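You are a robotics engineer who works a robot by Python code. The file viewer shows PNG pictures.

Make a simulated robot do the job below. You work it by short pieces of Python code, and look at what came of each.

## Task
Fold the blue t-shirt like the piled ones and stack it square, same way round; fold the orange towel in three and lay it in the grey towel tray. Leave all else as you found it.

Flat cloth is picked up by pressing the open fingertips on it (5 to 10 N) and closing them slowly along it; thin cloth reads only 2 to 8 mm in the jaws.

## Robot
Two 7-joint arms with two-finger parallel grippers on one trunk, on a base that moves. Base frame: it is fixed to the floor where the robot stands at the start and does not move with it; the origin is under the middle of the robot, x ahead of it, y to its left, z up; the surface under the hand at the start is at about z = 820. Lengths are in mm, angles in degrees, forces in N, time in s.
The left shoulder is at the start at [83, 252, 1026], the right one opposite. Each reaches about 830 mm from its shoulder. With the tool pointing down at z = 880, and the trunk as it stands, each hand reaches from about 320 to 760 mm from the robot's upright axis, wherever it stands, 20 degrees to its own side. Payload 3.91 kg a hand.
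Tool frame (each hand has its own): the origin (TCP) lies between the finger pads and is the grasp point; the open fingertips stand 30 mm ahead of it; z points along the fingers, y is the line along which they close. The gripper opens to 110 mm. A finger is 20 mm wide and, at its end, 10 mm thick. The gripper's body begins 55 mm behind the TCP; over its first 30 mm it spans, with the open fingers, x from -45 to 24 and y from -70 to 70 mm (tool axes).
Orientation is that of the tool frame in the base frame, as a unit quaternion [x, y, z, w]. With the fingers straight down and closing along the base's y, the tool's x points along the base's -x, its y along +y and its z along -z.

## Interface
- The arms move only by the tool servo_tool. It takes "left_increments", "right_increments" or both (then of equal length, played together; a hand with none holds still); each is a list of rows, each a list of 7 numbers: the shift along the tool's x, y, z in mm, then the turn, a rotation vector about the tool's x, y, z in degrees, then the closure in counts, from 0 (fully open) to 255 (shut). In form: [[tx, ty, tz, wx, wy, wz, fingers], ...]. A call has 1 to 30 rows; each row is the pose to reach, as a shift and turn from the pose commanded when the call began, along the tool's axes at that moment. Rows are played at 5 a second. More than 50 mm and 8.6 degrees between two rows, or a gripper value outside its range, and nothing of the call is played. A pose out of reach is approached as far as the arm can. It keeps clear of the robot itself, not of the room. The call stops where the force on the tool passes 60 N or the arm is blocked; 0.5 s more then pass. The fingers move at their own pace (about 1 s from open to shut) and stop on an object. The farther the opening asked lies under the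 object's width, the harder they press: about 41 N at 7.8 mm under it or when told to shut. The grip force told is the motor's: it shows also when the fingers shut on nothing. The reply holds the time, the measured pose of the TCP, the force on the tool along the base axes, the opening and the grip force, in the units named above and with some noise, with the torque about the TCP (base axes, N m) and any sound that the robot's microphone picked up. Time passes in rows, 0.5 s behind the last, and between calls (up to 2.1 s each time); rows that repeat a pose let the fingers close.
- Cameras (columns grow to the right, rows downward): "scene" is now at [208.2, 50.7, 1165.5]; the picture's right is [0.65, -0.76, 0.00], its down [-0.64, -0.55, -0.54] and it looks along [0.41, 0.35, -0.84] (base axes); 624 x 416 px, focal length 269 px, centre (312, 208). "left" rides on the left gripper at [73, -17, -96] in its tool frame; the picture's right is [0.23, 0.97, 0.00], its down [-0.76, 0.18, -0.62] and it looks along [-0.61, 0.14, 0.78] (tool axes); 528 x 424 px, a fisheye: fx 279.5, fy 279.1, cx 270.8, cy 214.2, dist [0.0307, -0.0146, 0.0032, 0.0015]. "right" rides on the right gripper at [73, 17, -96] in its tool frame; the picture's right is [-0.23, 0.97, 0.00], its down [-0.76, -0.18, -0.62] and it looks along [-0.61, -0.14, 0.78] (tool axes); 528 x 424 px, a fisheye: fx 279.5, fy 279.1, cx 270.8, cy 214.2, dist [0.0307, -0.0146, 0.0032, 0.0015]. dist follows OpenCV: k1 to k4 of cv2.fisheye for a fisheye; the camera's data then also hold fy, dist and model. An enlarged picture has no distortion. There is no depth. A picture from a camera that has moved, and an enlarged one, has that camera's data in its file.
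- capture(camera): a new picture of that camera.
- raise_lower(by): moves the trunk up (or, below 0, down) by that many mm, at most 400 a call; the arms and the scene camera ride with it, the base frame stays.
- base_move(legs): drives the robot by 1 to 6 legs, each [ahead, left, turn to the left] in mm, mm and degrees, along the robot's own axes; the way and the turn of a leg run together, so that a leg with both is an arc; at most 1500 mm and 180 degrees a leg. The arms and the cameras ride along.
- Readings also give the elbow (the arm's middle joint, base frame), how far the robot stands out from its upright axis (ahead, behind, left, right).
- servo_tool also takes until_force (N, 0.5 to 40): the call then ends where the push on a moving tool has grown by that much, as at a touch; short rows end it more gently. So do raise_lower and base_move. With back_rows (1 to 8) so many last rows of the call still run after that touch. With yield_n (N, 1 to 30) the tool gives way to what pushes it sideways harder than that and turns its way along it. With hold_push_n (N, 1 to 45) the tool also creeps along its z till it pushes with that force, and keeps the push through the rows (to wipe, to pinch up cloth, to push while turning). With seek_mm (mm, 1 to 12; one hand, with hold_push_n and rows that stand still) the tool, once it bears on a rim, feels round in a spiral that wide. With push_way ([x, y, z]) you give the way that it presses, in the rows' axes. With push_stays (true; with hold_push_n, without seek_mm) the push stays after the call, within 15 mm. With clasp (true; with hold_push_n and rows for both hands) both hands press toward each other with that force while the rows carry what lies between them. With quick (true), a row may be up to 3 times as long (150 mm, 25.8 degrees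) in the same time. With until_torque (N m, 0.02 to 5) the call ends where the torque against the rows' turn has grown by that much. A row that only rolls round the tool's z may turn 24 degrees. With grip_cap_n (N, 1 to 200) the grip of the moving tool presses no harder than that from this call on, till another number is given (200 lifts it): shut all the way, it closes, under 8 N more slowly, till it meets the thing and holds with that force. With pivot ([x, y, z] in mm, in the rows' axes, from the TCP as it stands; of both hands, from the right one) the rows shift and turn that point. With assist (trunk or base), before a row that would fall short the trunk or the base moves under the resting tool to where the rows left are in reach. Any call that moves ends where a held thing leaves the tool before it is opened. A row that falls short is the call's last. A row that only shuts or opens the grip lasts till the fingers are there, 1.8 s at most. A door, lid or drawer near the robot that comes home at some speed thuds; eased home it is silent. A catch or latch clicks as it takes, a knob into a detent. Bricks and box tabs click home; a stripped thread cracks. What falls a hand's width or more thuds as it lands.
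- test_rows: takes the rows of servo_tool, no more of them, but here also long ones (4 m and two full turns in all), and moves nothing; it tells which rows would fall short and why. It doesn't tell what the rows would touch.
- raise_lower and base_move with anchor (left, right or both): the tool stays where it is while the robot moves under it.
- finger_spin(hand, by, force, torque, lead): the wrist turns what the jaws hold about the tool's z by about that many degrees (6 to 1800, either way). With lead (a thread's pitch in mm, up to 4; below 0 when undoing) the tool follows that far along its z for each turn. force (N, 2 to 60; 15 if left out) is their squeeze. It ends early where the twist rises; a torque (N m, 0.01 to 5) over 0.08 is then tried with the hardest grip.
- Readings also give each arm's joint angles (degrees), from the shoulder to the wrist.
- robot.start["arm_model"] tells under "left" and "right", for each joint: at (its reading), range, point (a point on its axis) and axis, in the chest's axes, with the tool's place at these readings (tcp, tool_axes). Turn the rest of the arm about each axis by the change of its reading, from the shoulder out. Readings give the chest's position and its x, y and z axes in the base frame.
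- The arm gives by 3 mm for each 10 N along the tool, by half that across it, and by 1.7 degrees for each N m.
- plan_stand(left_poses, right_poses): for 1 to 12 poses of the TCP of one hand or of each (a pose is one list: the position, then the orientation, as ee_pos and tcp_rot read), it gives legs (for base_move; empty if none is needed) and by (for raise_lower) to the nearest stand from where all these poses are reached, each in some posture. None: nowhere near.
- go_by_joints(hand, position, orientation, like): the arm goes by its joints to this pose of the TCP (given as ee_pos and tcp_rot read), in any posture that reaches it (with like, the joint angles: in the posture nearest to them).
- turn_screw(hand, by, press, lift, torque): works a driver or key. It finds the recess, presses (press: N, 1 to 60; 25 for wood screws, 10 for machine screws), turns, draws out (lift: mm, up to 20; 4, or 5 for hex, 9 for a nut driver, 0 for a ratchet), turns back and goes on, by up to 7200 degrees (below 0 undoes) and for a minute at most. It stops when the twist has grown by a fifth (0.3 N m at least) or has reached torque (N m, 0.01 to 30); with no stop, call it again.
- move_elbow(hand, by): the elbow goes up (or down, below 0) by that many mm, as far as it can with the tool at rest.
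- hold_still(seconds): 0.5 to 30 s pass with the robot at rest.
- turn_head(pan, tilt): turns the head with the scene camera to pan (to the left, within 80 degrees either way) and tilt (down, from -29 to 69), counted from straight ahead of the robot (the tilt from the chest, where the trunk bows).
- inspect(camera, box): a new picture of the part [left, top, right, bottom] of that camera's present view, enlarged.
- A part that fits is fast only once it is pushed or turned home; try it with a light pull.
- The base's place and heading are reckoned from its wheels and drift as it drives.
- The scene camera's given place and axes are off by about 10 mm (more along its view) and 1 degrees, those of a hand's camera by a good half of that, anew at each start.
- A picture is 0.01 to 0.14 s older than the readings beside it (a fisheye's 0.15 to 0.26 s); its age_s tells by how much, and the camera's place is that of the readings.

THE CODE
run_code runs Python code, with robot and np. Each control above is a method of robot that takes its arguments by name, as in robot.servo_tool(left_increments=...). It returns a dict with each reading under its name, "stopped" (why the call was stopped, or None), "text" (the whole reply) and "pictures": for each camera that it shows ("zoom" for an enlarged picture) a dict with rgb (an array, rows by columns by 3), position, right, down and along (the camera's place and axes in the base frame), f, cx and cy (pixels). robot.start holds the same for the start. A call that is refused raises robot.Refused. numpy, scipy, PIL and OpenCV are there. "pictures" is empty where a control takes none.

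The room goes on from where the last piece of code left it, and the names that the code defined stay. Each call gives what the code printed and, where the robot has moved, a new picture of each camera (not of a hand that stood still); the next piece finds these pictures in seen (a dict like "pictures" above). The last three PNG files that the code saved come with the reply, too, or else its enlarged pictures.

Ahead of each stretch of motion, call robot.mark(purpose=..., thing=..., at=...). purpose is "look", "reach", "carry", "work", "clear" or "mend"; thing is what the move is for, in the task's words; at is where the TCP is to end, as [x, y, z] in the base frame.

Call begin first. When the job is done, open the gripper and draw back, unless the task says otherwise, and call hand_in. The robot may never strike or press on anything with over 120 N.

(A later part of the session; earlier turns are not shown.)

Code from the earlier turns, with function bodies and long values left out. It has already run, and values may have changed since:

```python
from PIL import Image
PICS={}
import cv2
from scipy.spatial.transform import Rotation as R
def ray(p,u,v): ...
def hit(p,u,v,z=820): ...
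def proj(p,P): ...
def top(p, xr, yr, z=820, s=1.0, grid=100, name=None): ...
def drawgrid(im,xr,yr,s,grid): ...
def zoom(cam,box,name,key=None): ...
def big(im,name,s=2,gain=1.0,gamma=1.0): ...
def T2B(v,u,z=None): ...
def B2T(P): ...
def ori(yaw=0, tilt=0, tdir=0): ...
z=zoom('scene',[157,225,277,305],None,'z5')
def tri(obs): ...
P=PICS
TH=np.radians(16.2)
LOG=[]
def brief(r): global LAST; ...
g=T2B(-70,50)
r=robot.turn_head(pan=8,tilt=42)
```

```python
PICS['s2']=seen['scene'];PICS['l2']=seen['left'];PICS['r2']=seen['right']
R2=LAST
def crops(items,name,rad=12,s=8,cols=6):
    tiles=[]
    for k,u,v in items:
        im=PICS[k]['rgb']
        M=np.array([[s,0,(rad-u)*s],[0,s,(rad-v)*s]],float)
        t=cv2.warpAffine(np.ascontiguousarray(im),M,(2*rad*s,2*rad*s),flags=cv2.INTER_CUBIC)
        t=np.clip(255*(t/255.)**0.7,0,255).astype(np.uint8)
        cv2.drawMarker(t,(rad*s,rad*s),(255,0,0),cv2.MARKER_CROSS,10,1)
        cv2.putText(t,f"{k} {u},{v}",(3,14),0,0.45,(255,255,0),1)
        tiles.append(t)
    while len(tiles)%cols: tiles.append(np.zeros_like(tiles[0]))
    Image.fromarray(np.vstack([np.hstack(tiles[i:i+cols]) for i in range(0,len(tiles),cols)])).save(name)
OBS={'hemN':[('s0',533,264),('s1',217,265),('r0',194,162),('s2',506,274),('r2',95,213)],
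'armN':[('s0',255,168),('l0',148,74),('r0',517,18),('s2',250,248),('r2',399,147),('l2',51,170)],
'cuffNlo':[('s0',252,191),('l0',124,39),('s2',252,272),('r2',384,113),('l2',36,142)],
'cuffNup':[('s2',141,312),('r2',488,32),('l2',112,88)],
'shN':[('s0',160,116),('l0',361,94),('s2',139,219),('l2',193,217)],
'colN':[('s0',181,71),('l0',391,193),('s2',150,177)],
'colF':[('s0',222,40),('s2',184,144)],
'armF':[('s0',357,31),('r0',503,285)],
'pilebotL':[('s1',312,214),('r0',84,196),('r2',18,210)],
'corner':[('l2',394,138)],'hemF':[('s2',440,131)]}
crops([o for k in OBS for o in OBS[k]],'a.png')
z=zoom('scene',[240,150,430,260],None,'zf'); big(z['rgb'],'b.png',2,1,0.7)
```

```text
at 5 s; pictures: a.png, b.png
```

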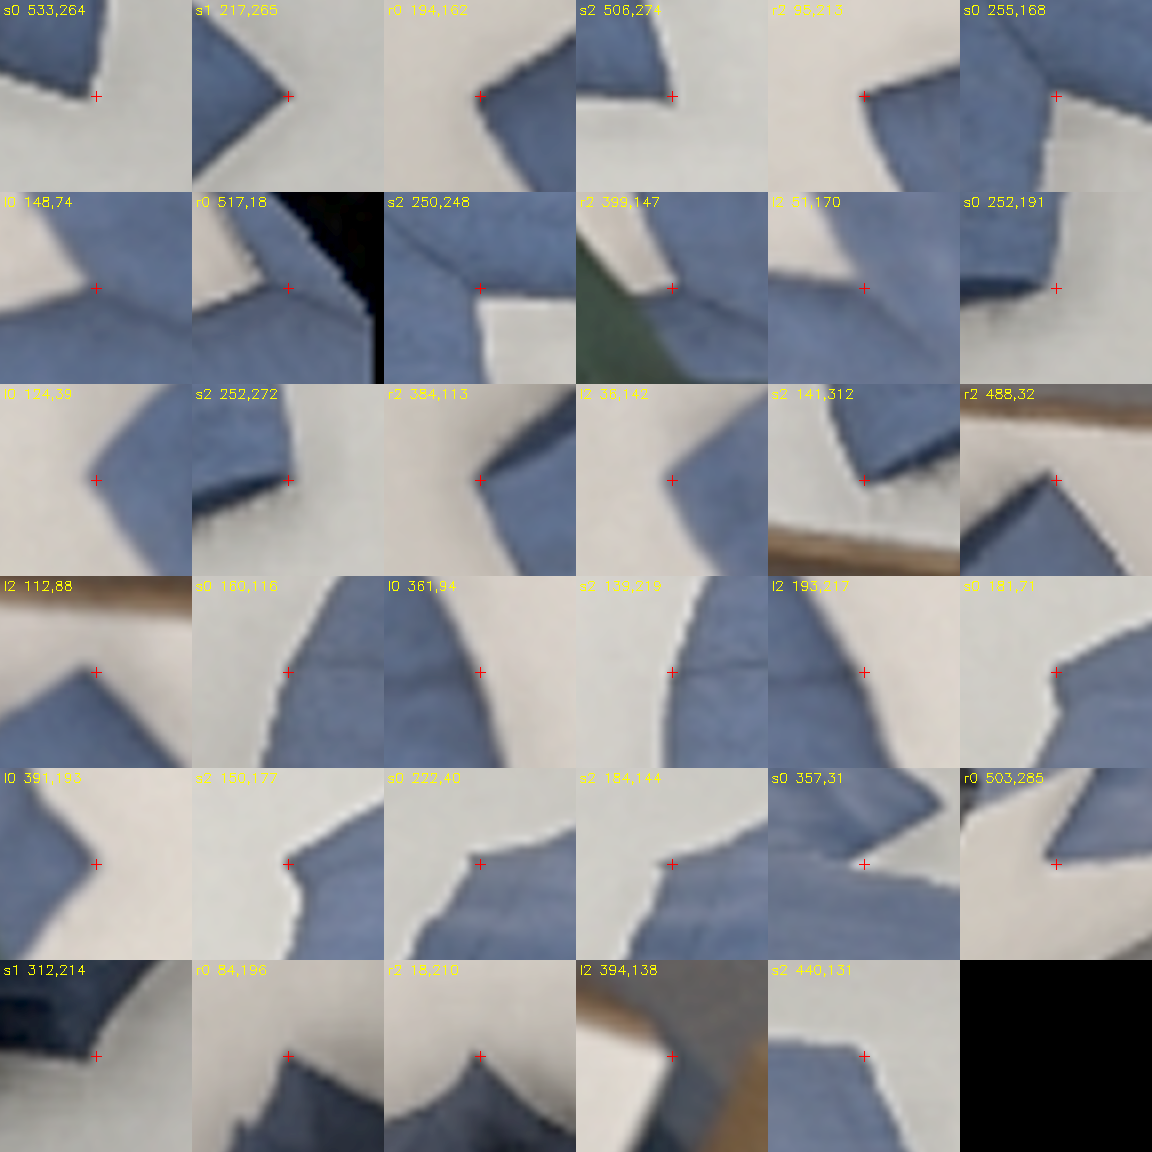

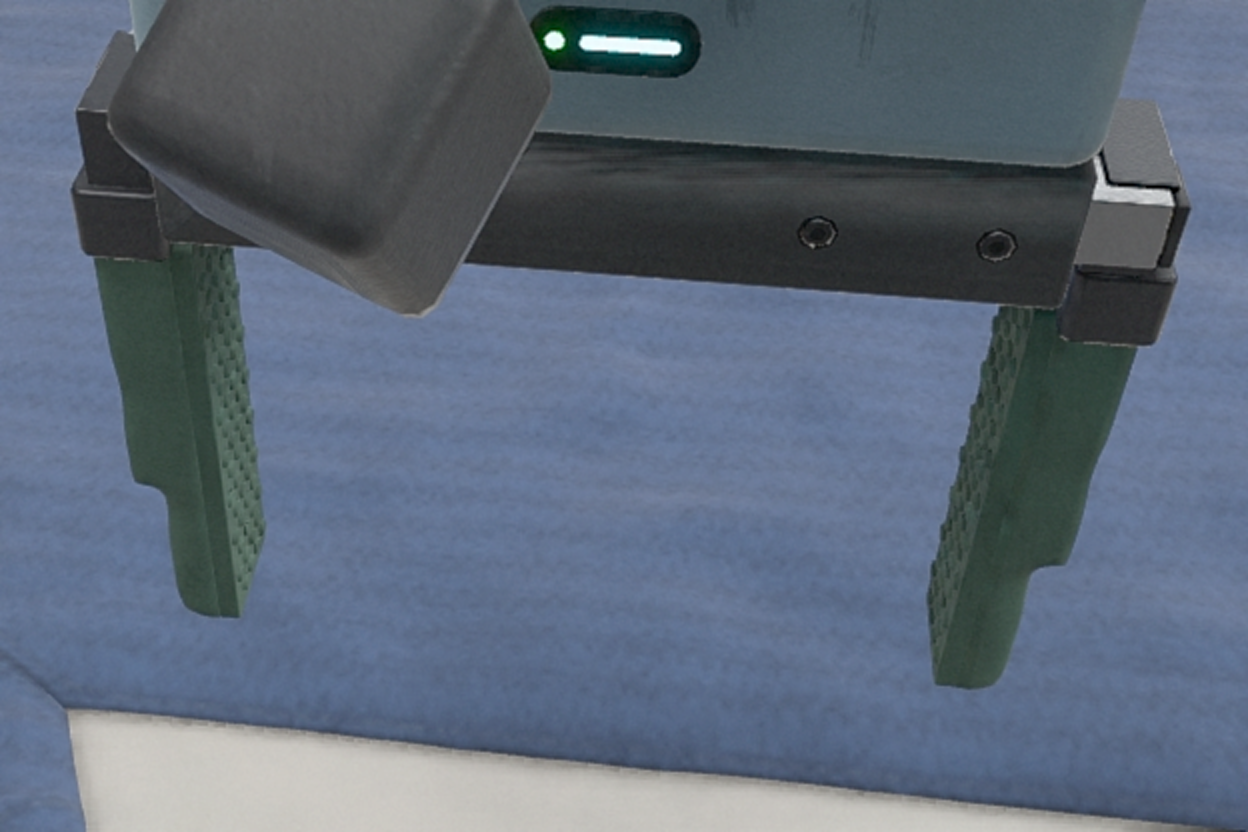

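```python
a=zoom('right',[130,150,210,230],None,'rfa');b=zoom('right',[335,115,415,195],None,'rfb')
c=zoom('left',[115,125,195,205],None,'lfa');d=zoom('left',[320,165,400,245],None,'lfb')
big(np.vstack([np.hstack([a['rgb'],b['rgb']]),np.hstack([c['rgb'],d['rgb']])]),'a.png',1,1,0.6)
def toolR(r,h): return R.from_quat(r[h+'_tcp_rot'])
def tips(r,h):
    w=r[h+'_opening']/2
    return np.array(r[h+'_ee_pos'])+toolR(r,h).apply([[10,-w,30],[-10,-w,30],[10,w,30],[-10,w,30]])
for k,h in (('rfa','right'),('rfb','right'),('lfa','left'),('lfb','left'),('zf','right')): print(k,proj(PICS[k],tips(R2,h)).round(0).tolist())
```

```text
rfa [[262.0, 210.0], [354.0, 376.0], [1471.0, -49.0], [1470.0, 157.0]]
rfb [[-928.0, 423.0], [-841.0, 580.0], [216.0, 178.0], [216.0, 373.0]]
lfa [[370.0, 122.0], [371.0, 314.0], [1494.0, 363.0], [1409.0, 517.0]]
lfb [[-925.0, -166.0], [-923.0, 50.0], [342.0, 106.0], [246.0, 280.0]]
zf [[489.0, 312.0], [485.0, 270.0], [165.0, 277.0], [176.0, 238.0]]
at 5 s; pictures: a.png
```

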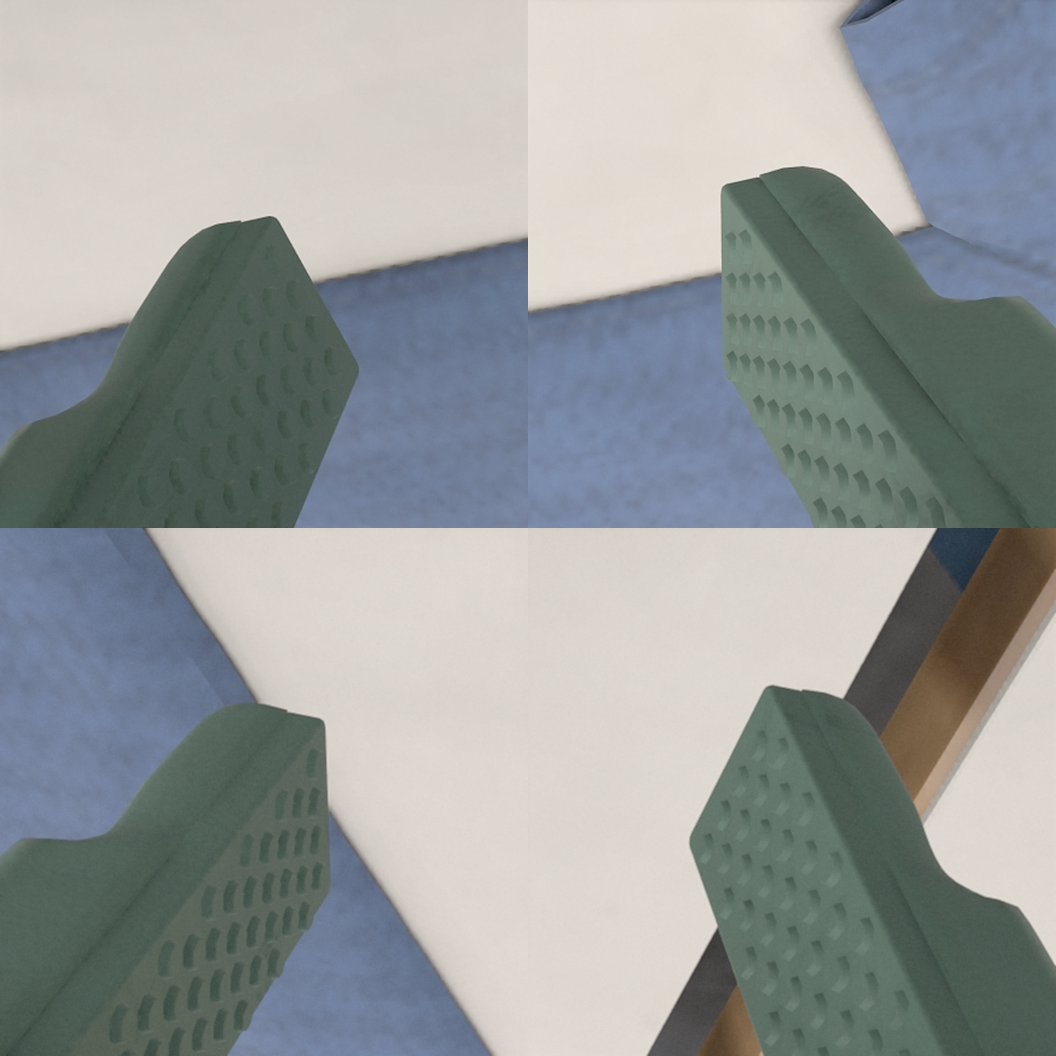

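```python
from scipy.optimize import least_squares
OBS={'hemN':[('s0',532.3,264.5),('s1',217.2,265),('r0',193.8,162),('s2',506.3,274.6),('r2',94.7,213)],
'armN':[('s0',254.6,167.2),('l0',147.5,73.7),('r0',515,17.3),('s2',249.2,248.9),('r2',400.2,147),('l2',50.6,169)],
'cuffNlo':[('s0',251.2,191),('l0',123,39),('s2',252.5,272),('r2',383.6,113),('l2',35,142)],
'cuffNup':[('s2',141.2,312.8),('r2',487.2,31),('l2',110.6,87)],
'shN':[('s0',160.2,115),('l0',360.4,94),('s2',139.3,218),('l2',191.7,217)],
'colN':[('s0',180.3,71),('l0',391.3,193),('s2',149.7,176.6)],
'colF':[('s0',220.6,39),('s2',182.7,144)],
'armF':[('s0',355,31),('r0',501.4,284.4)],
'hemF':[('s2',440,130)],
'pilebotL':[('s1',311.2,214.6),('r0',84,195.6),('r2',17.6,209.3)]}
OBS={k:[(a,u+.5,v+.5) for a,u,v in o] for k,o in OBS.items()}
for nm,a,b in [('piletopL',(600,585),(604,360)),('pilemidL',(592,665),(652,318)),('piletopR',(1108,237),(252,503)),('pilebotR',(1087,403),(350,408)),('piletopshL',(178,603),(872,422))]:
    OBS[nm]=[('z3',a[0]/2,a[1]/2),('rz1',b[0]/2,b[1]/2)]
OBS['towelNL']=[('rz1',70/2,547/2)]
CAM={k:('scene' if k[0] in 'sz' else 'left' if k[0]=='l' else 'right') for k in PICS}
STAND={k:(1 if k in('s2','l2','r2','zf','rfa','rfb','lfa','lfb') else 0) for k in PICS}
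# reference (unzoomed) picture for each picture: offsets are expressed in its axes
REF={'z1':'s1','z2':'s1','z3':'s1','z4':'s1','z5':'s1','rz1':'r0','rz2':'r0','zf':'s2','rfa':'r2','rfb':'r2','lfa':'l2','lfb':'l2'}
tr=tips(R2,'right');tl=tips(R2,'left')
FIX=[('rfa',275,215,tr[0]),('rfa',360,371,tr[1]),('rfb',720-528,185,tr[2]),('rfb',724-528,372,tr[3]),
     ('lfa',326,719-528,tl[0]),('lfa',331,890-528,tl[1]),('lfb',768-528,683-528,tl[2]),('lfb',688-528,842-528,tl[3]),
     ('zf',936/2,684/2,tr[0]),('zf',927/2,598/2,tr[1]),('zf',241/2,616/2,tr[2]),('zf',266/2,525/2,tr[3])]
def corr(p,ref,off):
    M=np.array([ref['right'],ref['down'],ref['along']]).T
    Rw=M@R.from_rotvec(np.radians(off[3:])).as_matrix()@M.T
    q=dict(p); q['position']=np.array(p['position'])+M@off[:3]
    for a in('right','down','along'): q[a]=Rw@np.array(p[a])
    return q
names=list(OBS)
flat=[n for n in names if not n.startswith('pile')]
X0=[hit(PICS[OBS[n][0][0]],*OBS[n][0][1:],z=823 if n in flat else 850) for n in names]
def unpack(x):
    return {'scene':x[:6],'left':x[6:12],'right':x[12:18]},x[18:21],x[21],x[22:25],x[25:].reshape(-1,3)
def st(P,o):
    c=np.array([-84,16,0.]); return R.from_euler('z',o[2],degrees=True).apply(P-c)+c+[o[0],o[1],0]
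def res(x):
    off,od,zt,tp,X=unpack(x); out=[]
    C={k:corr(PICS[k],PICS[REF.get(k,k)],off[CAM[k]]) for k in PICS}
    for n,P in zip(names,X):
        for k,u,v in OBS[n]:
            Q=st(P,od) if STAND[k] else P
            out+=list((proj(C[k],Q)-[u,v])/C[k]['f']*270/0.8)
        if n in flat: out.append((P[2]-zt)/2)
    for k,u,v,P in FIX:
        out+=list((proj(C[k],P+(tp if k=='zf' else 0))-[u,v])/C[k]['f']*270/1.0)
    out+=list(x[:6]/[8,8,12,1,1,1])+list(x[6:12]/[5,5,7,.7,.7,.7])+list(x[12:18]/[5,5,7,.7,.7,.7])+list(od/[4,4,.4])+[(zt-823)/8]+list(tp/2.5)
    return np.array(out)
s=least_squares(res,np.r_[np.zeros(21),823,0,0,0,np.ravel(X0)],loss='soft_l1')
OFF,od,zt,tp,X=unpack(s.x)
np.set_printoptions(suppress=True,precision=1,linewidth=160)
print(OFF,od,zt,tp,np.sqrt(np.mean(s.fun**2)),np.abs(s.fun).max())
PT={n:B2T(st(P,od)) for n,P in zip(names,X)}
for n in names: print(n,PT[n])
```

```text
{'scene': array([ 5.2, -4.3, 17.3,  0.3,  1. ,  0.7]), 'left': array([ 7.7, -4.2, -7.1, -0.2, -0.4,  0.8]), 'right': array([ 1.4,  2.3, -3.7,  0.7, -0.3, -0.2])} [ 1.  -1.2  0. ] 820.840423512127 [-4.5  0.9 -0.1] 1.209595226031731 12.766231358802797
hemN [ 463.2 -225.9  820. ]
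armN [464.5 189.6 820.5]
cuffNlo [419.8 169.8 821.2]
cuffNup [334.8 306.3 820.9]
shN [506.3 417.5 821.3]
colN [641.  476.7 821.5]
colF [797.6 476.5 821.1]
armF [993.1 163.7 820.1]
hemF [ 971.8 -240.1  820.8]
pilebotL [ 415.6 -402.4  815.2]
piletopL [ 415.6 -404.9  852.7]
pilemidL [ 415.6 -402.7  834.4]
piletopR [ 396.3 -553.8  850.9]
pilebotR [ 391.8 -546.9  814.3]
piletopshL [ 463.4 -348.   863.1]
towelNL [ 376.9 -690.6  820.8]
at 5 s; pictures: none, as the robot has not moved
```

```python
def C(k,cam=None,ref=None):
    return corr(PICS[k],PICS[REF.get(k,k)],OFF[CAM[k]])
def topT(p,vr,ur,z=822,s=1.0,grid=50,name=None,gamma=0.75,marks=()):
    xs=np.arange(vr[1],vr[0],-1/s); ys=np.arange(ur[1],ur[0],-1/s)
    V,U=np.meshgrid(xs,ys,indexing='ij')
    Pw=np.stack([V*np.cos(TH)-U*np.sin(TH),V*np.sin(TH)+U*np.cos(TH),np.full_like(V,z)],-1)
    uv=(proj(p,Pw)-0.5).astype(np.float32)
    im=cv2.remap(np.ascontiguousarray(p['rgb']),uv[...,0],uv[...,1],cv2.INTER_CUBIC)
    im=np.clip(255*(im/255.)**gamma,0,255).astype(np.uint8)
    if grid: im=drawgrid(im,vr,ur,s,grid)
    for m in marks: cv2.drawMarker(im,(int(round((ur[1]-m[1])*s)),int(round((vr[1]-m[0])*s))),(255,0,0),cv2.MARKER_CROSS,10,1)
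    if name: Image.fromarray(im).save(name)
    return im
topT(C('s2'),(280,1200),(-500,700),name='a.png');topT(C('s0'),(280,1200),(-500,700),name='b.png')
topT(C('z1'),(330,850),(-750,-250),z=868,s=2,name='c.png');
f=s.fun; print(np.argsort(-np.abs(f))[:8],f[np.argsort(-np.abs(f))[:8]])
```

```text
[ 63  66  47 146 130 126 113 111] [12.8 -3.4  2.6 -1.8  1.5  1.4 -1.4  1.4]
at 5 s; pictures: a.png, b.png, c.png
```

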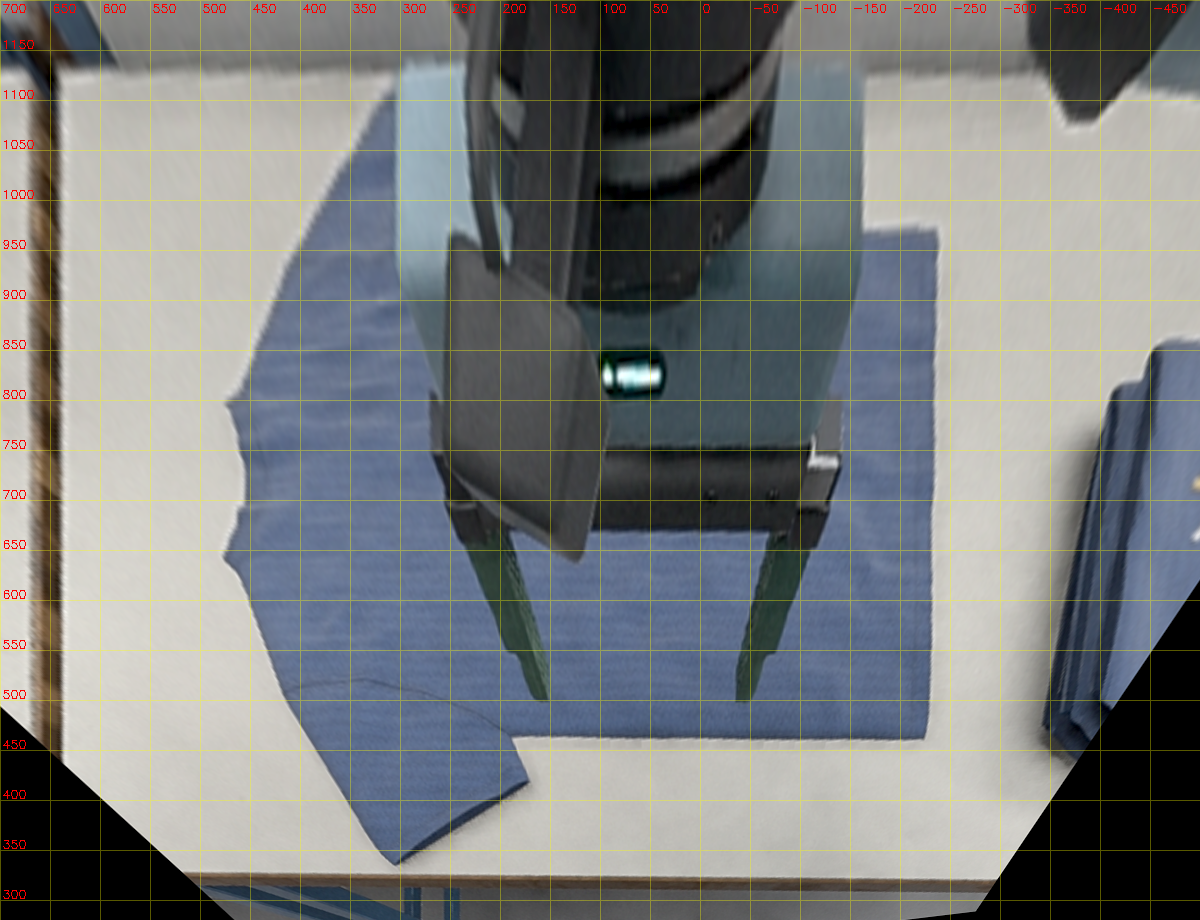

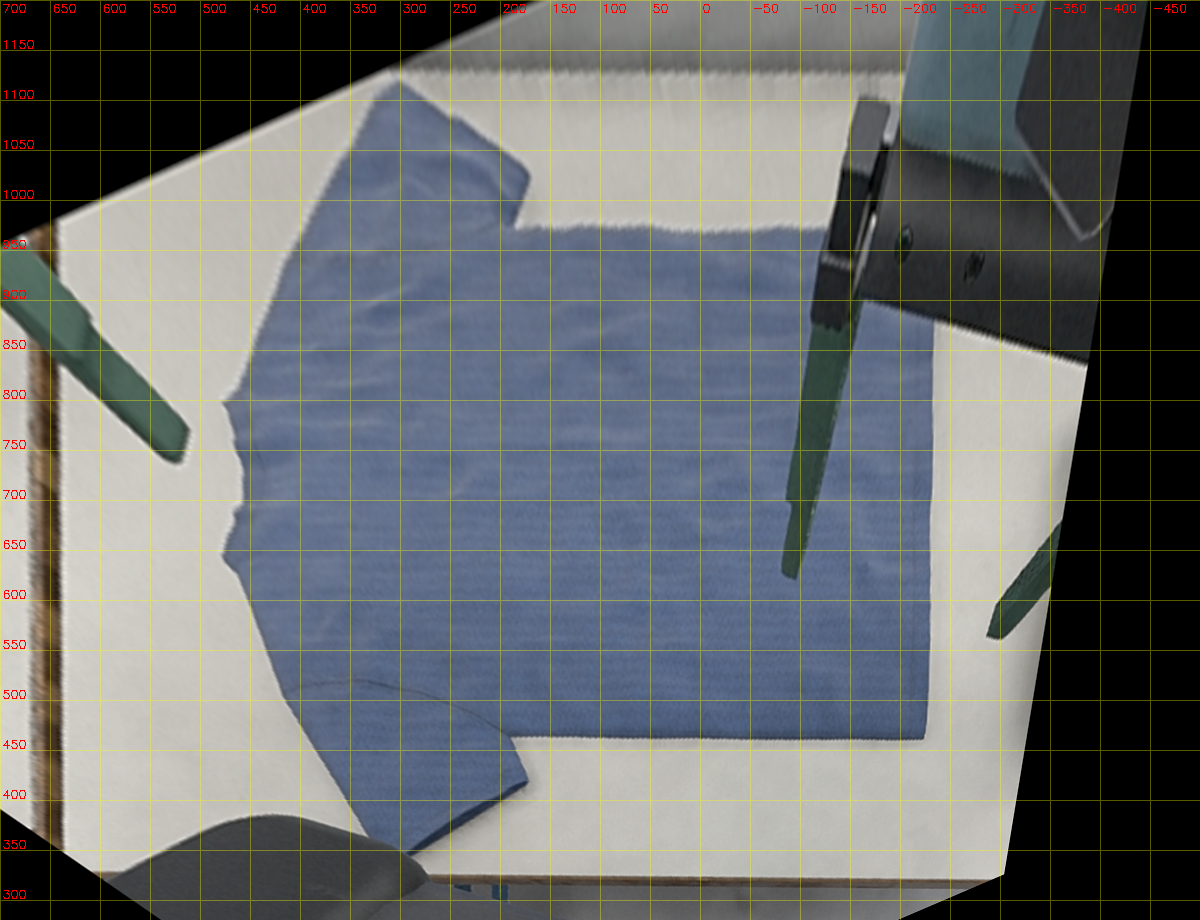

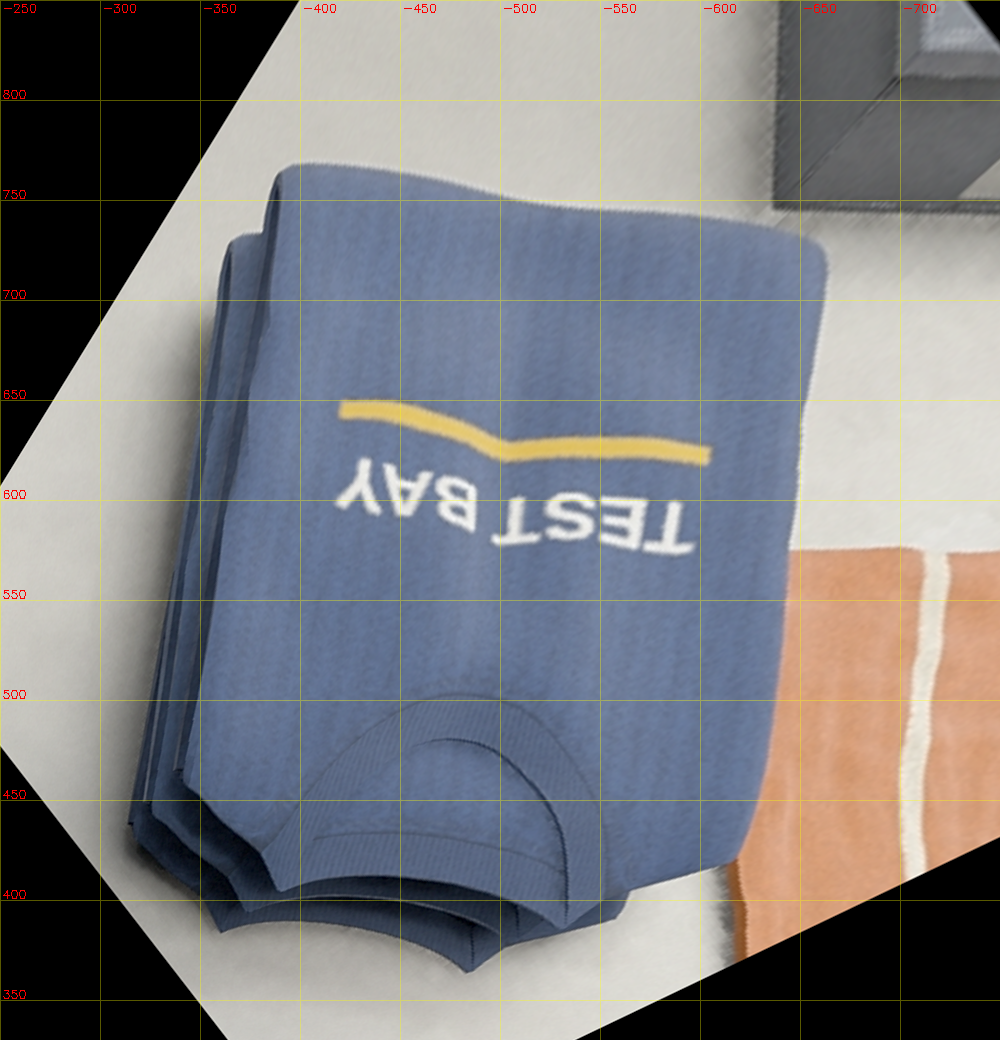

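```python
from scipy.spatial.transform import Slerp
from scipy.interpolate import CubicSpline, PchipInterpolator
def cnt(op): return float(np.clip(255*(1-op/110),0,255))
GR={'left':0.,'right':0.}
def cur(h):
    return B2T(np.array(LAST[h+'_ee_pos'],float)),R.from_quat(LAST[h+'_tcp_rot'])
def torows(h,poses):
    p0=np.array(LAST[h+'_ee_pos'],float);R0=R.from_quat(LAST[h+'_tcp_rot']);rows=[]
    for P,Q,g in poses:
        rows.append([float(a) for a in (*R0.inv().apply(T2B(*P)-p0),*np.degrees((R0.inv()*Q).as_rotvec()),g)])
    return rows
def ease(n,a=0.25):
    t=np.linspace(0,1,401); v=np.minimum(1,np.minimum(t/a+0.15,(1-t)/a+0.1)); s=np.r_[0,np.cumsum((v[1:]+v[:-1])/2)]; s/=s[-1]
    return np.interp(np.arange(1,n+1)/n,t,s)
def path(h,wps,n,ts=None,start=None,e=True):
    # wps: list of (P, Q, closure); smooth path from the present pose
    p0,R0=cur(h) if start is None else start[:2]
    Ps=np.array([p0]+[w[0] for w in wps],float);Qs=R.concatenate([R0]+[w[1] for w in wps]);gs=[GR[h] if start is None else start[2]]+[w[2] for w in wps]
    if ts is None:
        d=np.maximum(np.linalg.norm(np.diff(Ps,axis=0),axis=1)/50,np.degrees((Qs[:-1].inv()*Qs[1:]).magnitude())/8.6)+1e-3
        ts=np.r_[0,np.cumsum(d)]/d.sum()
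    else: ts=np.r_[0,ts]
    s=np.clip(ease(n) if e else np.arange(1,n+1)/n,0,ts[-1])
    PP=PchipInterpolator(ts,Ps)(s);QQ=Slerp(ts,Qs)(s);gg=np.interp(s,ts,gs)
    return [(PP[i],QQ[i],float(gg[i])) for i in range(n)]
def steps(h,poses):
    p,q=cur(h);m=[0,0]
    for P,Q,g in poses:
        m=[max(m[0],np.linalg.norm(P-p)),max(m[1],np.degrees((q.inv()*Q).magnitude()))];p,q=P,Q
    return np.round(m,1)
def play(L=None,Rr=None,**kw):
    a={}
    if L is not None: a['left_increments']=torows('left',L)
    if Rr is not None: a['right_increments']=torows('right',Rr)
    r=robot.servo_tool(**a,**kw)
    if L is not None: GR['left']=L[-1][2]
    if Rr is not None: GR['right']=Rr[-1][2]
    brief(r); return r
def test(L=None,Rr=None):
    a={}
    if L is not None: a['left_increments']=torows('left',L)
    if Rr is not None: a['right_increments']=torows('right',Rr)
    print(robot.test_rows(**a)['text'])
def mark(purpose,thing,P): robot.mark(purpose=purpose,thing=thing,at=[float(round(x,1)) for x in T2B(*P)])
A=np.array
for yaw in(-90,90):
    print('yaw',yaw)
    test(L=[(A([360,380,930]),ori(yaw/2),0),(A([392,297,860]),ori(yaw),0),(A([420,297,860]),ori(yaw),0),(A([330,297,900]),ori(yaw),0),(A([250,297,900]),ori(yaw),0),(A([400,297,970]),ori(yaw),0),(A([560,297,870]),ori(yaw),0),(A([560,297,870]),ori(yaw,-20),0)])
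test(Rr=[(A([460,-180,860]),ori(0,30),0),(A([400,-150,890]),ori(0,15),0),(A([325,-150,890]),ori(0,0),0),(A([412,-150,930]),ori(0,-25),0),(A([500,-150,870]),ori(0,-40),0),(A([520,-150,860]),ori(0,-55),0)])
print(ori(0,30).apply([0,0,1]),B2T(ori(-90).apply([1,0,0])))
```

```text
yaw -90
left hand would fall short: row 5, 8 (row 5: joint 4 at its end (1 is at the shoulder); short by 4.0 mm and 0.0 degrees; another posture of the arm reaches the last pose; with assist the robot looks for a place from which the rows are in reach)
yaw 90
left hand would fall short: row 5, 8 (row 5: joint 4 at its end (1 is at the shoulder); short by 4.0 mm and 0.0 degrees; another posture of the arm reaches the last pose; with assist the robot looks for a place from which the rows are in reach)
right hand would fall short: row 6 (row 6: joint 3, 6 at its end (1 is at the shoulder); short by 19.0 mm and 12.0 degrees; no clear posture reaches the last pose from here; it does with the base 100.0 mm ahead and 0.0 to the left; it does with the tool turned by [8.0, -29.0, 0.0] degrees about the base axes; with assist the robot looks for a place from which the rows are in reach)
[ 0.5  0.1 -0.9] [-0.  1.  0.]
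at 5 s; pictures: scene
```

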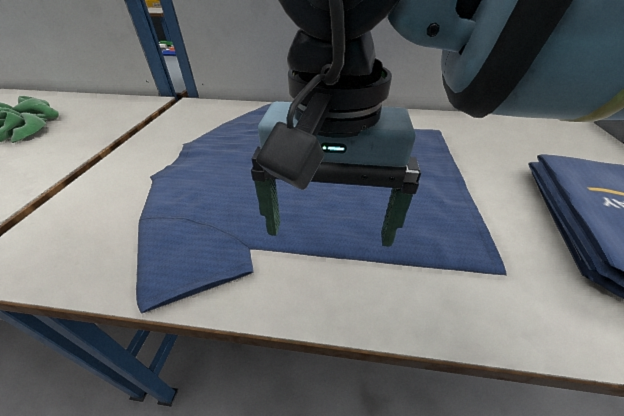

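```python
AM=robot.start['arm_model']
def rotm(ax,a):
    K=np.array([[0,-ax[2],ax[1]],[ax[2],0,-ax[0]],[-ax[1],ax[0],0]]);return np.eye(3)+np.sin(a)*K+(1-np.cos(a))*K@K
def fk(h,q):
    m=AM[h];Rm=np.eye(3);t=np.zeros(3);pts=[];axs=[]
    for i in range(7):
        ax=A(m['axis'][i]);ax=ax/np.linalg.norm(ax);p=A(m['point'][i]);pts.append(Rm@p+t);axs.append(Rm@ax)
        Ri=rotm(ax,np.radians(q[i]-m['at'][i]));t=t+Rm@(p-Ri@p);Rm=Rm@Ri
    return Rm@A(m['tcp'])+t,Rm@A(m['tool_axes']).T,A(pts),A(axs)
CH0=(A([66.4,0,1037.]),A([[0.8258,0.0,-0.564],[0.0,1.0,0.0],[0.564,0.0,0.8258]]).T)
def chest(stand,ch=None):
    ch=ch or CH0
    Rz=R.from_euler('z',np.radians(stand[2])+TH).as_matrix()
    return T2B(stand[0],stand[1],0)+Rz@ch[0],Rz@ch[1]
def ik(h,P,Q,stand,q0,ch=None,it=60,marg=3):
    c,M=chest(stand,ch);p=M.T@(T2B(*P)-c);Rt=M.T@Q.as_matrix();q=A(q0,float);rg=A(AM[h]['range']);lo=rg[:,0]+marg;hi=rg[:,1]-marg
    for _ in range(it):
        x,Rm,pts,axs=fk(h,q);e=np.r_[p-x,200*R.from_matrix(Rt@Rm.T).as_rotvec()]
        if np.linalg.norm(e)<0.5:break
        J=np.vstack([np.cross(axs,x-pts).T,200*axs.T]);free=np.ones(7,bool)
        for k in range(4):
            Jf=J*free;dq=np.degrees(Jf.T@np.linalg.solve(Jf@Jf.T+100*np.eye(6),e))
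            bad=((q<=lo+1e-6)&(dq<0))|((q>=hi-1e-6)&(dq>0))
            if not bad.any():break
            free&=~bad
        q=np.clip(q+dq*min(1,15/max(np.abs(dq).max(),1e-9)),lo,hi)
    return q,np.linalg.norm(e),B2T(c+M@pts[3])
def standnow():
    b=LAST['robot x, y, heading'];p=B2T(A([b[0],b[1],0.]));return (p[0],p[1],b[2]-np.degrees(TH))
print(standnow(),fk('left',AM['left']['at'])[0])
def chain(h,seq,q=None,ch=None,show=True):
    q=LAST[h+'_joint angles'] if q is None else q;worst=0
    for P,Q,stn in seq:
        q,e,el=ik(h,P,Q,stn,q,ch);worst=max(worst,e)
        if show: print(h,np.round(P),np.round(stn),'err',round(e,1),q.round(0),'elbow',el.round(0))
    return q,worst
s0=standnow()
for sv in (-76,20,100,180):
    s1=(sv,39,0);print(sv)
    chain('right',[(A([460,-180,860]),ori(0,30),s0),(A([325,-150,890]),ori(0,0),s0),(A([412,-150,930]),ori(0,-20),s0),(A([412,-150,930]),ori(0,-20),s1),(A([510,-150,870]),ori(0,-40),s1),(A([520,-150,860]),ori(0,-55),s1)])
print('far')
for t in (0,-15,-30):
    chain('right',[(A([600,-150,900]),ori(0,0),(230,39,0)),(A([795,-180,850]),ori(0,t),(230,39,0))])
chain('left',[(A([600,300,900]),ori(-90,0),(230,39,0)),(A([895,297,850]),ori(-90,0),(230,39,0)),(A([700,297,980]),ori(-90,0),(230,39,0)),(A([540,297,865]),ori(-90,0),(230,39,0)),(A([540,297,865]),ori(-90,20),(230,39,0))]);
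```

```text
(np.float64(-76.5291311532985), np.float64(39.10360705767743), np.float64(0.3000000000000007)) [286.1 442.8 172.4]
-76
right [ 460 -180  860] [-77.  39.   0.] err 0.0 [ 133.   53. -101.  123. -117.   75. -104.] elbow [ 233. -457. 1055.]
right [ 325 -150  890] [-77.  39.   0.] err 0.0 [ 139.   50.  -95.  130.  -79.   89. -101.] elbow [ 239. -447. 1082.]
right [ 412 -150  930] [-77.  39.   0.] err 0.0 [ 138.   37.  -95.   94.  -62.  103. -121.] elbow [ 283. -390. 1090.]
right [ 412 -150  930] [-76  39   0] err 0.0 [ 138.   37.  -95.   94.  -62.  103. -121.] elbow [ 283. -390. 1090.]
right [ 510 -150  870] [-76  39   0] err 1.2 [ 137.    4. -144.   36.  -26.  112. -162.] elbow [ 337. -221. 1078.]
right [ 520 -150  860] [-76  39   0] err 46.7 [ 136.    6. -144.   40.  -23.  112. -160.] elbow [ 337. -232. 1072.]
20
right [ 460 -180  860] [-77.  39.   0.] err 0.0 [ 133.   53. -101.  123. -117.   75. -104.] elbow [ 233. -457. 1055.]
right [ 325 -150  890] [-77.  39.   0.] err 0.0 [ 139.   50.  -95.  130.  -79.   89. -101.] elbow [ 239. -447. 1082.]
right [ 412 -150  930] [-77.  39.   0.] err 0.0 [ 138.   37.  -95.   94.  -62.  103. -121.] elbow [ 283. -390. 1090.]
right [ 412 -150  930] [20 39  0] err 0.0 [ 140.   46.  -94.  117.  -58.   98. -108.] elbow [ 348. -430. 1093.]
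right [ 510 -150  870] [20 39  0] err 0.0 [ 129.   30.  -99.   79.  -54.  110. -128.] elbow [ 404. -356. 1046.]
right [ 520 -150  860] [20 39  0] err 0.2 [ 138.   16. -132.   62.  -28.  112. -147.] elbow [ 424. -286. 1085.]
100
right [ 460 -180  860] [-77.  39.   0.] err 0.0 [ 133.   53. -101.  123. -117.   75. -104.] elbow [ 233. -457. 1055.]
right [ 325 -150  890] [-77.  39.   0.] err 0.0 [ 139.   50.  -95.  130.  -79.   89. -101.] elbow [ 239. -447. 1082.]
right [ 412 -150  930] [-77.  39.   0.] err 0.0 [ 138.   37.  -95.   94.  -62.  103. -121.] elbow [ 283. -390. 1090.]
right [ 412 -150  930] [100  39   0] err 0.0 [142.  50. -92. 133. -54.  93. -97.] elbow [ 407. -450. 1097.]
right [ 510 -150  870] [100  39   0] err 0.1 [ 130.   40.  -99.  101.  -52.  103. -117.] elbow [ 457. -402. 1048.]
right [ 520 -150  860] [100  39   0] err 0.0 [ 126.   34. -101.   89.  -43.  111. -121.] elbow [ 474. -377. 1026.]
180
right [ 460 -180  860] [-77.  39.   0.] err 0.0 [ 133.   53. -101.  123. -117.   75. -104.] elbow [ 233. -457. 1055.]
right [ 325 -150  890] [-77.  39.   0.] err 0.0 [ 139.   50.  -95.  130.  -79.   89. -101.] elbow [ 239. -447. 1082.]
right [ 412 -150  930] [-77.  39.   0.] err 0.0 [ 138.   37.  -95.   94.  -62.  103. -121.] elbow [ 283. -390. 1090.]
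right [ 412 -150  930] [180  39   0] err 27.0 [147.  49. -94. 141. -46.  89. -91.] elbow [ 484. -447. 1115.]
right [ 510 -150  870] [180  39   0] err 0.0 [ 133.   46. -102.  120.  -50.   95. -108.] elbow [ 513. -432. 1057.]
right [ 520 -150  860] [180  39   0] err 0.0 [ 128.   42. -104.  109.  -41.  101. -114.] elbow [ 530. -414. 1035.]
far
right [ 600 -150  900] [230  39   0] err 0.0 [136.  51. -89. 135. -78.  92. -96.] elbow [ 541. -453. 1075.]
right [ 795 -180  850] [230  39   0] err 0.0 [ 129.   40.  -94.   93.  -87.   89. -127.] elbow [ 585. -406. 1044.]
right [ 600 -150  900] [230  39   0] err 0.0 [136.  51. -89. 135. -78.  92. -96.] elbow [ 541. -453. 1075.]
right [ 795 -180  850] [230  39   0] err 0.0 [ 128.   34.  -94.   79.  -76.   99. -135.] elbow [ 605. -375. 1042.]
right [ 600 -150  900] [230  39   0] err 0.0 [136.  51. -89. 135. -78.  92. -96.] elbow [ 541. -453. 1075.]
right [ 795 -180  850] [230  39   0] err 0.1 [ 126.   27.  -96.   63.  -68.  110. -141.] elbow [ 624. -335. 1033.]
left [600 300 900] [230  39   0] err 0.1 [  1. 126.  39. 136. 111. -69. -26.] elbow [ 447.  549. 1190.]
left [895 297 850] [230  39   0] err 27.9 [-61. 144. 103.  70.  82. -93. -55.] elbow [ 600.  462. 1038.]
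left [700 297 980] [230  39   0] err 0.2 [ -52.  129.  112.  111.  101. -112.  -28.] elbow [ 542.  533. 1050.]
left [540 297 865] [230  39   0] err 30.9 [-63. 114. 105. 141. 101. -99. -14.] elbow [ 474.  584. 1013.]
left [540 297 865] [230  39   0] err 78.6 [-44. 113.  86. 141.  94. -89. -17.] elbow [ 466.  587. 1054.]
at 5 s; pictures: none, as the robot has not moved
```

```python
for v in (590,610,630,650):
    test(L=[(A([392,297,860]),ori(-90),0),(A([420,297,860]),ori(-90),0),(A([260,297,900]),ori(-90),0),(A([400,297,970]),ori(-90),0),(A([v,297,850]),ori(-90),0)])
for v in (590,610,630,650):
    test(L=[(A([392,297,860]),ori(-90),0),(A([v,297,850]),ori(-90),0)])
rng=np.random.default_rng(0)
def allik(h,P,Q,stn,n=40,ch=None):
    rg=A(AM[h]['range']);out=[]
    for i in range(n):
        q,e,el=ik(h,P,Q,stn,rng.uniform(rg[:,0],rg[:,1]),ch,it=100)
        if e<1: out.append((q,el))
    out.sort(key=lambda a:a[1][2]);return out
for q,el in allik('left',A([392,297,860]),ori(-90),s0): print(q.round(0),el.round(0))
```

```text
left hand would fall short: row 5 (row 5: joint 2 at its end (1 is at the shoulder); short by 24.0 mm and 0.0 degrees; another posture of the arm reaches the last pose; with assist the robot looks for a place from which the rows are in reach)
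left hand would fall short: row 5 (row 5: joint 2 at its end (1 is at the shoulder); short by 49.0 mm and 0.0 degrees; another posture of the arm reaches the last pose; with assist the robot looks for a place from which the rows are in reach)
left hand would fall short: row 5 (row 5: joint 2 at its end (1 is at the shoulder); short by 72.0 mm and 0.0 degrees; another posture of the arm reaches the last pose; with assist the robot looks for a place from which the rows are in reach)
left hand would fall short: row 5 (row 5: joint 2 at its end (1 is at the shoulder); short by 93.0 mm and 0.0 degrees; another posture of the arm reaches the last pose; with assist the robot looks for a place from which the rows are in reach)
left hand would fall short: row 2 (row 2: joint 2 at its end (1 is at the shoulder); short by 22.0 mm and 0.0 degrees; another posture of the arm reaches the last pose; with assist the robot looks for a place from which the rows are in reach)
left hand would fall short: row 2 (row 2: joint 2 at its end (1 is at the shoulder); short by 42.0 mm and 0.0 degrees; another posture of the arm reaches the last pose; with assist the robot looks for a place from which the rows are in reach)
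left hand would fall short: row 2 (row 2: joint 2 at its end (1 is at the shoulder); short by 61.0 mm and 0.0 degrees; another posture of the arm reaches the last pose; with assist the robot looks for a place from which the rows are in reach)
left hand would fall short: row 2 (row 2: joint 2 at its end (1 is at the shoulder); short by 82.0 mm and 0.0 degrees; another posture of the arm reaches the last pose; with assist the robot looks for a place from which the rows are in reach)
[ 98.  49. -53. 117. -98. 112. 150.] [223. 530. 939.]
[  98.   50.  -53.  117.   82. -112.  -30.] [223. 530. 939.]
[125.  56. -87. 117.  92. -93. -29.] [ 217.  550. 1031.]
[-52. 124.  90. 117.  93. -92. -29.] [ 216.  550. 1040.]
[-48. 124.  85. 117. -85.  89. 151.] [ 215.  550. 1053.]
[-42. 125.  78. 117. -84.  86. 150.] [ 214.  549. 1069.]
[ 139.   55. -104.  117.   97.  -85.  -30.] [ 214.  548. 1074.]
[-27. 129.  59. 117. -78.  76. 149.] [ 211.  537. 1120.]
[ 154.   51. -122.  117.  103.  -75.  -32.] [ 211.  536. 1124.]
[-15. 135.  43. 117. -71.  65. 145.] [ 208.  513. 1172.]
[ -9. 141.  33. 117. -64.  57. 142.] [ 206.  488. 1206.]
[ -7. 144.  30. 117. -61.  54. 140.] [ 206.  476. 1219.]
[ -7. 144.  30. 117. 119. -54. -40.] [ 206.  476. 1219.]
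[ -7. 144.  30. 117. 119. -54. -40.] [ 206.  476. 1219.]
at 5 s; pictures: scene
```

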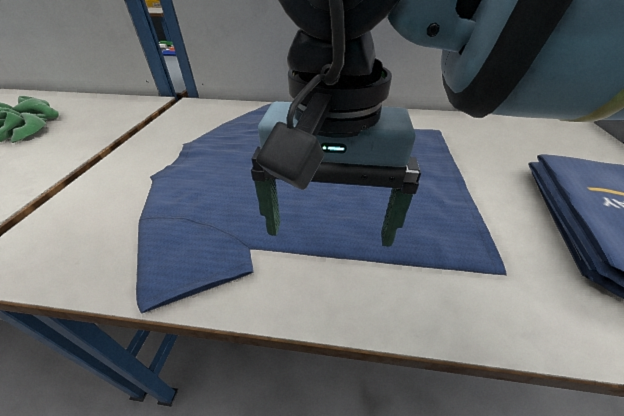

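```python
tgt=A([388,300,935.])
q1,e,el=ik('left',tgt,ori(-90),s0,[139,55,-104,117,97,-85,-30]);print(q1,e,el)
q0=A(LAST['left_joint angles']);c,M=chest(s0)
for t in np.linspace(0,1,9):
    x,Rm,pts,_=fk('left',q0+(q1-q0)*t);print(B2T(c+M@x).round(),B2T(M@Rm[:,2]),B2T(c+M@pts[3]).round())
chain('left',[(A([420,297,850]),ori(-90),s0),(A([260,297,900]),ori(-90),s0),(A([400,297,970]),ori(-90),s0),(A([600,297,860]),ori(-90),s0),(A([630,297,860]),ori(-90),s0)],q=q1);
```

```text
[146.5  54.9 -99.4 114.9 105.2 -92.7 -31. ] 0.06409777771387852 [ 205.2  547.9 1102.7]
[ 321.  484. 1018.] [ 0.  0. -1.] [  40.  600. 1150.]
[310. 505. 992.] [ 0.  -0.1 -1. ] [  18.  614. 1111.]
[311. 501. 961.] [ 0.  -0.2 -1. ] [  16.  623. 1069.]
[323. 477. 934.] [ 0.  -0.3 -1. ] [  34.  624. 1032.]
[341. 438. 918.] [ 0.  -0.4 -0.9] [  67.  620. 1009.]
[359. 392. 913.] [-0.  -0.4 -0.9] [ 108.  609. 1004.]
[373. 348. 915.] [-0.  -0.3 -1. ] [ 150.  592. 1019.]
[381. 315. 923.] [-0.  -0.2 -1. ] [ 185.  572. 1053.]
[388. 300. 935.] [ 0.  0. -1.] [ 205.  548. 1103.]
left [420 297 850] [-77.  39.   0.] err 0.2 [ 138.   52. -104.  110.   96.  -84.  -33.] elbow [ 228.  537. 1071.]
left [260 297 900] [-77.  39.   0.] err 6.1 [147.  66. -99. 141. 106. -90. -16.] elbow [ 155.  584. 1083.]
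left [400 297 970] [-77.  39.   0.] err 0.0 [149.  52. -97. 110. 108. -97. -33.] elbow [ 212.  538. 1116.]
left [600 297 860] [-77.  39.   0.] err 0.0 [ 132.   26. -101.   55.  100.  -87.  -62.] elbow [ 314.  414. 1059.]
left [630 297 860] [-77.  39.   0.] err 0.4 [ 130.   18. -101.   38.  100.  -89.  -71.] elbow [ 329.  369. 1052.]
at 5 s; pictures: none, as the robot has not moved
```

```python
mark('reach','blue t-shirt, near sleeve',tgt)
r=robot.go_by_joints(hand='left',position=[float(x) for x in T2B(*tgt)],orientation=[float(x) for x in ori(-90).as_quat()],like=[float(x) for x in q1]);brief(r)
def snap(cam,key=None):
    p=robot.capture(camera=cam)['pictures'][cam]
    if key: PICS[key]=p;CAM[key]=cam
    return corr(p,p,OFF[cam])
def zsnap(cam,box):
    p=robot.capture(camera=cam)['pictures'][cam];z=robot.inspect(camera=cam,box=[int(b) for b in box])['pictures']['zoom']
    return corr(z,p,OFF[cam])
topT(snap('left','l3'),(300,560),(130,450),s=3,name='a.png',marks=[(360,298),(420,298)]);
```

```text
t 9.9 stop None base [-84.4, 16.2, 16.5] chest [-20.7, 35.5, 1036.9]
  left T [387.5 300.4 934.3] F [0.1, 0.5, -0.2] open 110.0 grip 0.1 q [142.3, 55.6, -94.3, 115.1, 103.9, -95.1, -30.3]
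  right T [384.4  52.4 997.9] F [0.3, -0.1, -0.5] open 110.0 grip 0.1 q [144.3, 11.1, -86.0, 92.1, -70.1, 96.6, -96.7]
at 10 s; pictures: scene, left, a.png
```

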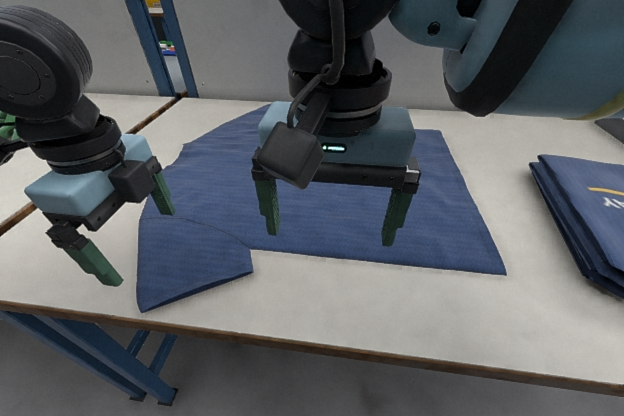

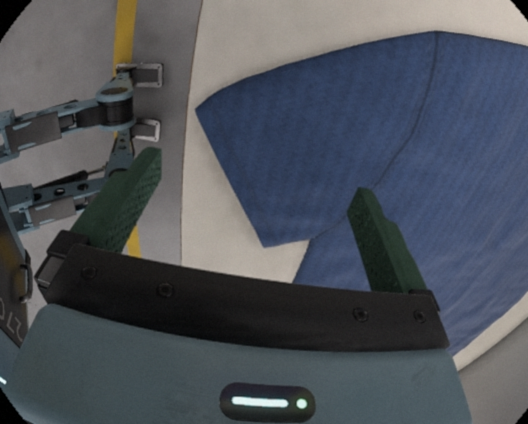

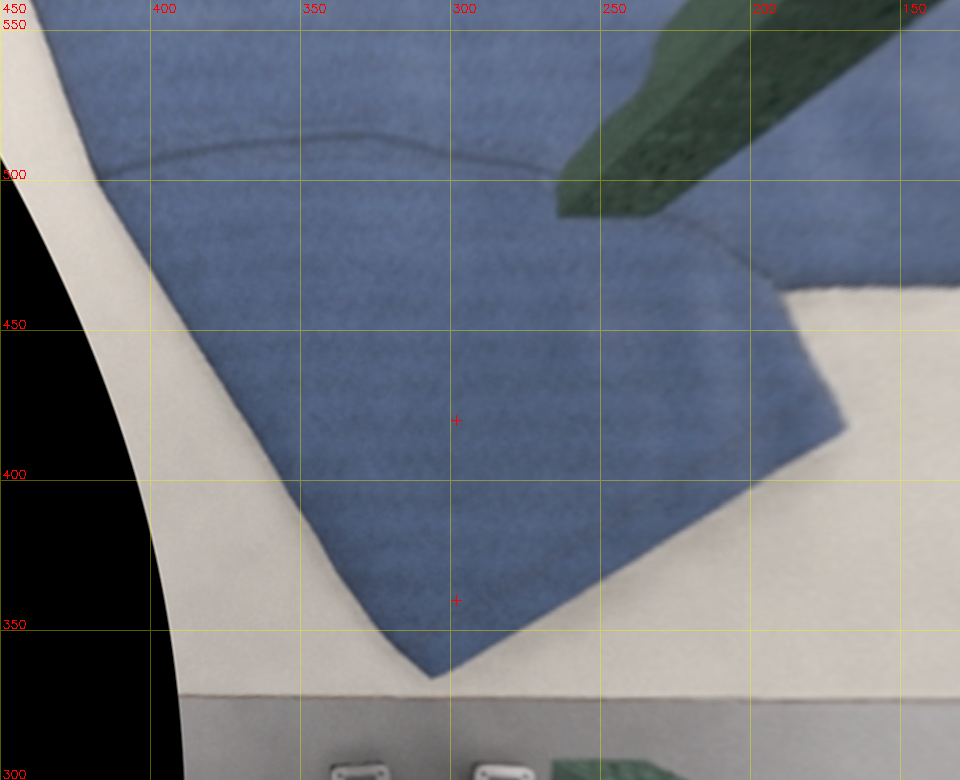

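```python
g60=cnt(60)
pl=A([390,300,859.]);pr=A([475,-178,860.])
L=path('left',[(pl,ori(-90),g60)],10)
Rr=path('right',[(A([460,-160,910]),ori(0,18),g60),(pr,ori(0,20),g60)],10)
print(steps('left',L),steps('right',Rr))
mark('reach','blue t-shirt, near hem corner and sleeve',pr)
r=play(L,Rr)
```

```text
[9.3 0. ] [43.1  2.7]
t 12.4 stop None base [-84.4, 16.2, 16.5] chest [-20.9, 35.4, 1038.0]
  left T [390.6 300.4 859.3] F [-0.2, 0.1, 0.2] open 59.1 grip 0.1 q [135.0, 56.2, -98.9, 117.2, 95.1, -87.3, -29.4]
  right T [ 474.8 -178.2  860. ] F [-0.2, 0.4, 0.0] open 60.0 grip 0.0 q [131.0, 48.4, -96.2, 112.7, -104.6, 78.8, -113.6]
   ["left joints allow a turn about the tool's z of: [140.0, -200.0]", "right joints allow a turn about the tool's z of: [290.0, -60.0]"]
at 12 s; pictures: scene, right, left
```

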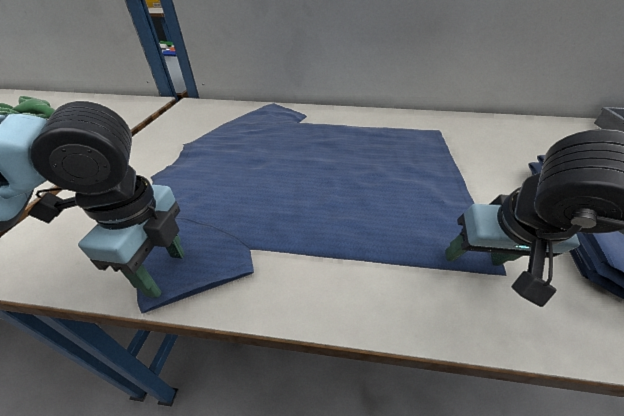

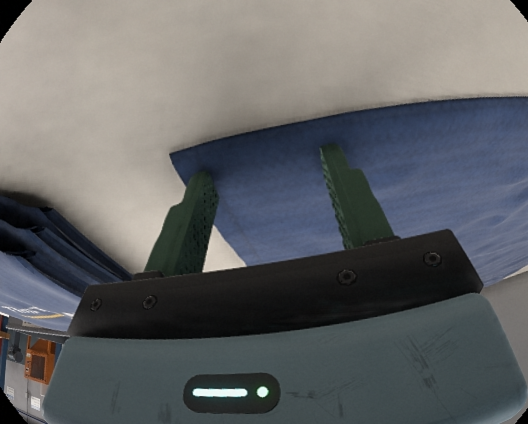

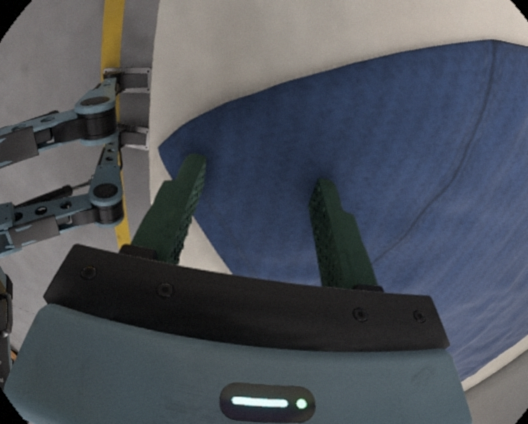

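```python
PICS['s3']=seen['scene'];CAM['s3']='scene'
def pinchrows(h,shift,nstill=6,ncl=10,g0=None):
    p,q=cur(h);g0=GR[h] if g0 is None else g0
    return [(p,q,g0)]*nstill+[(p+A(shift)*(i+1)/ncl,q,g0+(255-g0)*(i+1)/ncl) for i in range(ncl)]+[(p+A(shift),q,255.)]
mark('reach','blue t-shirt, near hem corner and sleeve',A([475,-150,850]))
r=play(pinchrows('left',[28,0,0]),pinchrows('right',[0,28,0]),hold_push_n=7)
```

```text
t 16.1 stop None base [-84.4, 16.2, 16.5] chest [-21.9, 34.8, 1037.9]
  left T [417.4 299.4 851.1] F [-2.2, -0.5, 7.8] open 3.4 grip 40.7 q [132.9, 53.2, -98.5, 110.9, 94.3, -86.8, -33.2]
  right T [ 478.1 -151.2  853.5] F [0.5, -1.3, 6.7] open 5.9 grip 5.1 q [129.7, 44.1, -95.9, 111.2, -106.0, 79.0, -110.4]
   ["left joints allow a turn about the tool's z of: [140.0, -200.0]", "right joints allow a turn about the tool's z of: [290.0, -60.0]"]
at 16 s; pictures: scene, right, left
```

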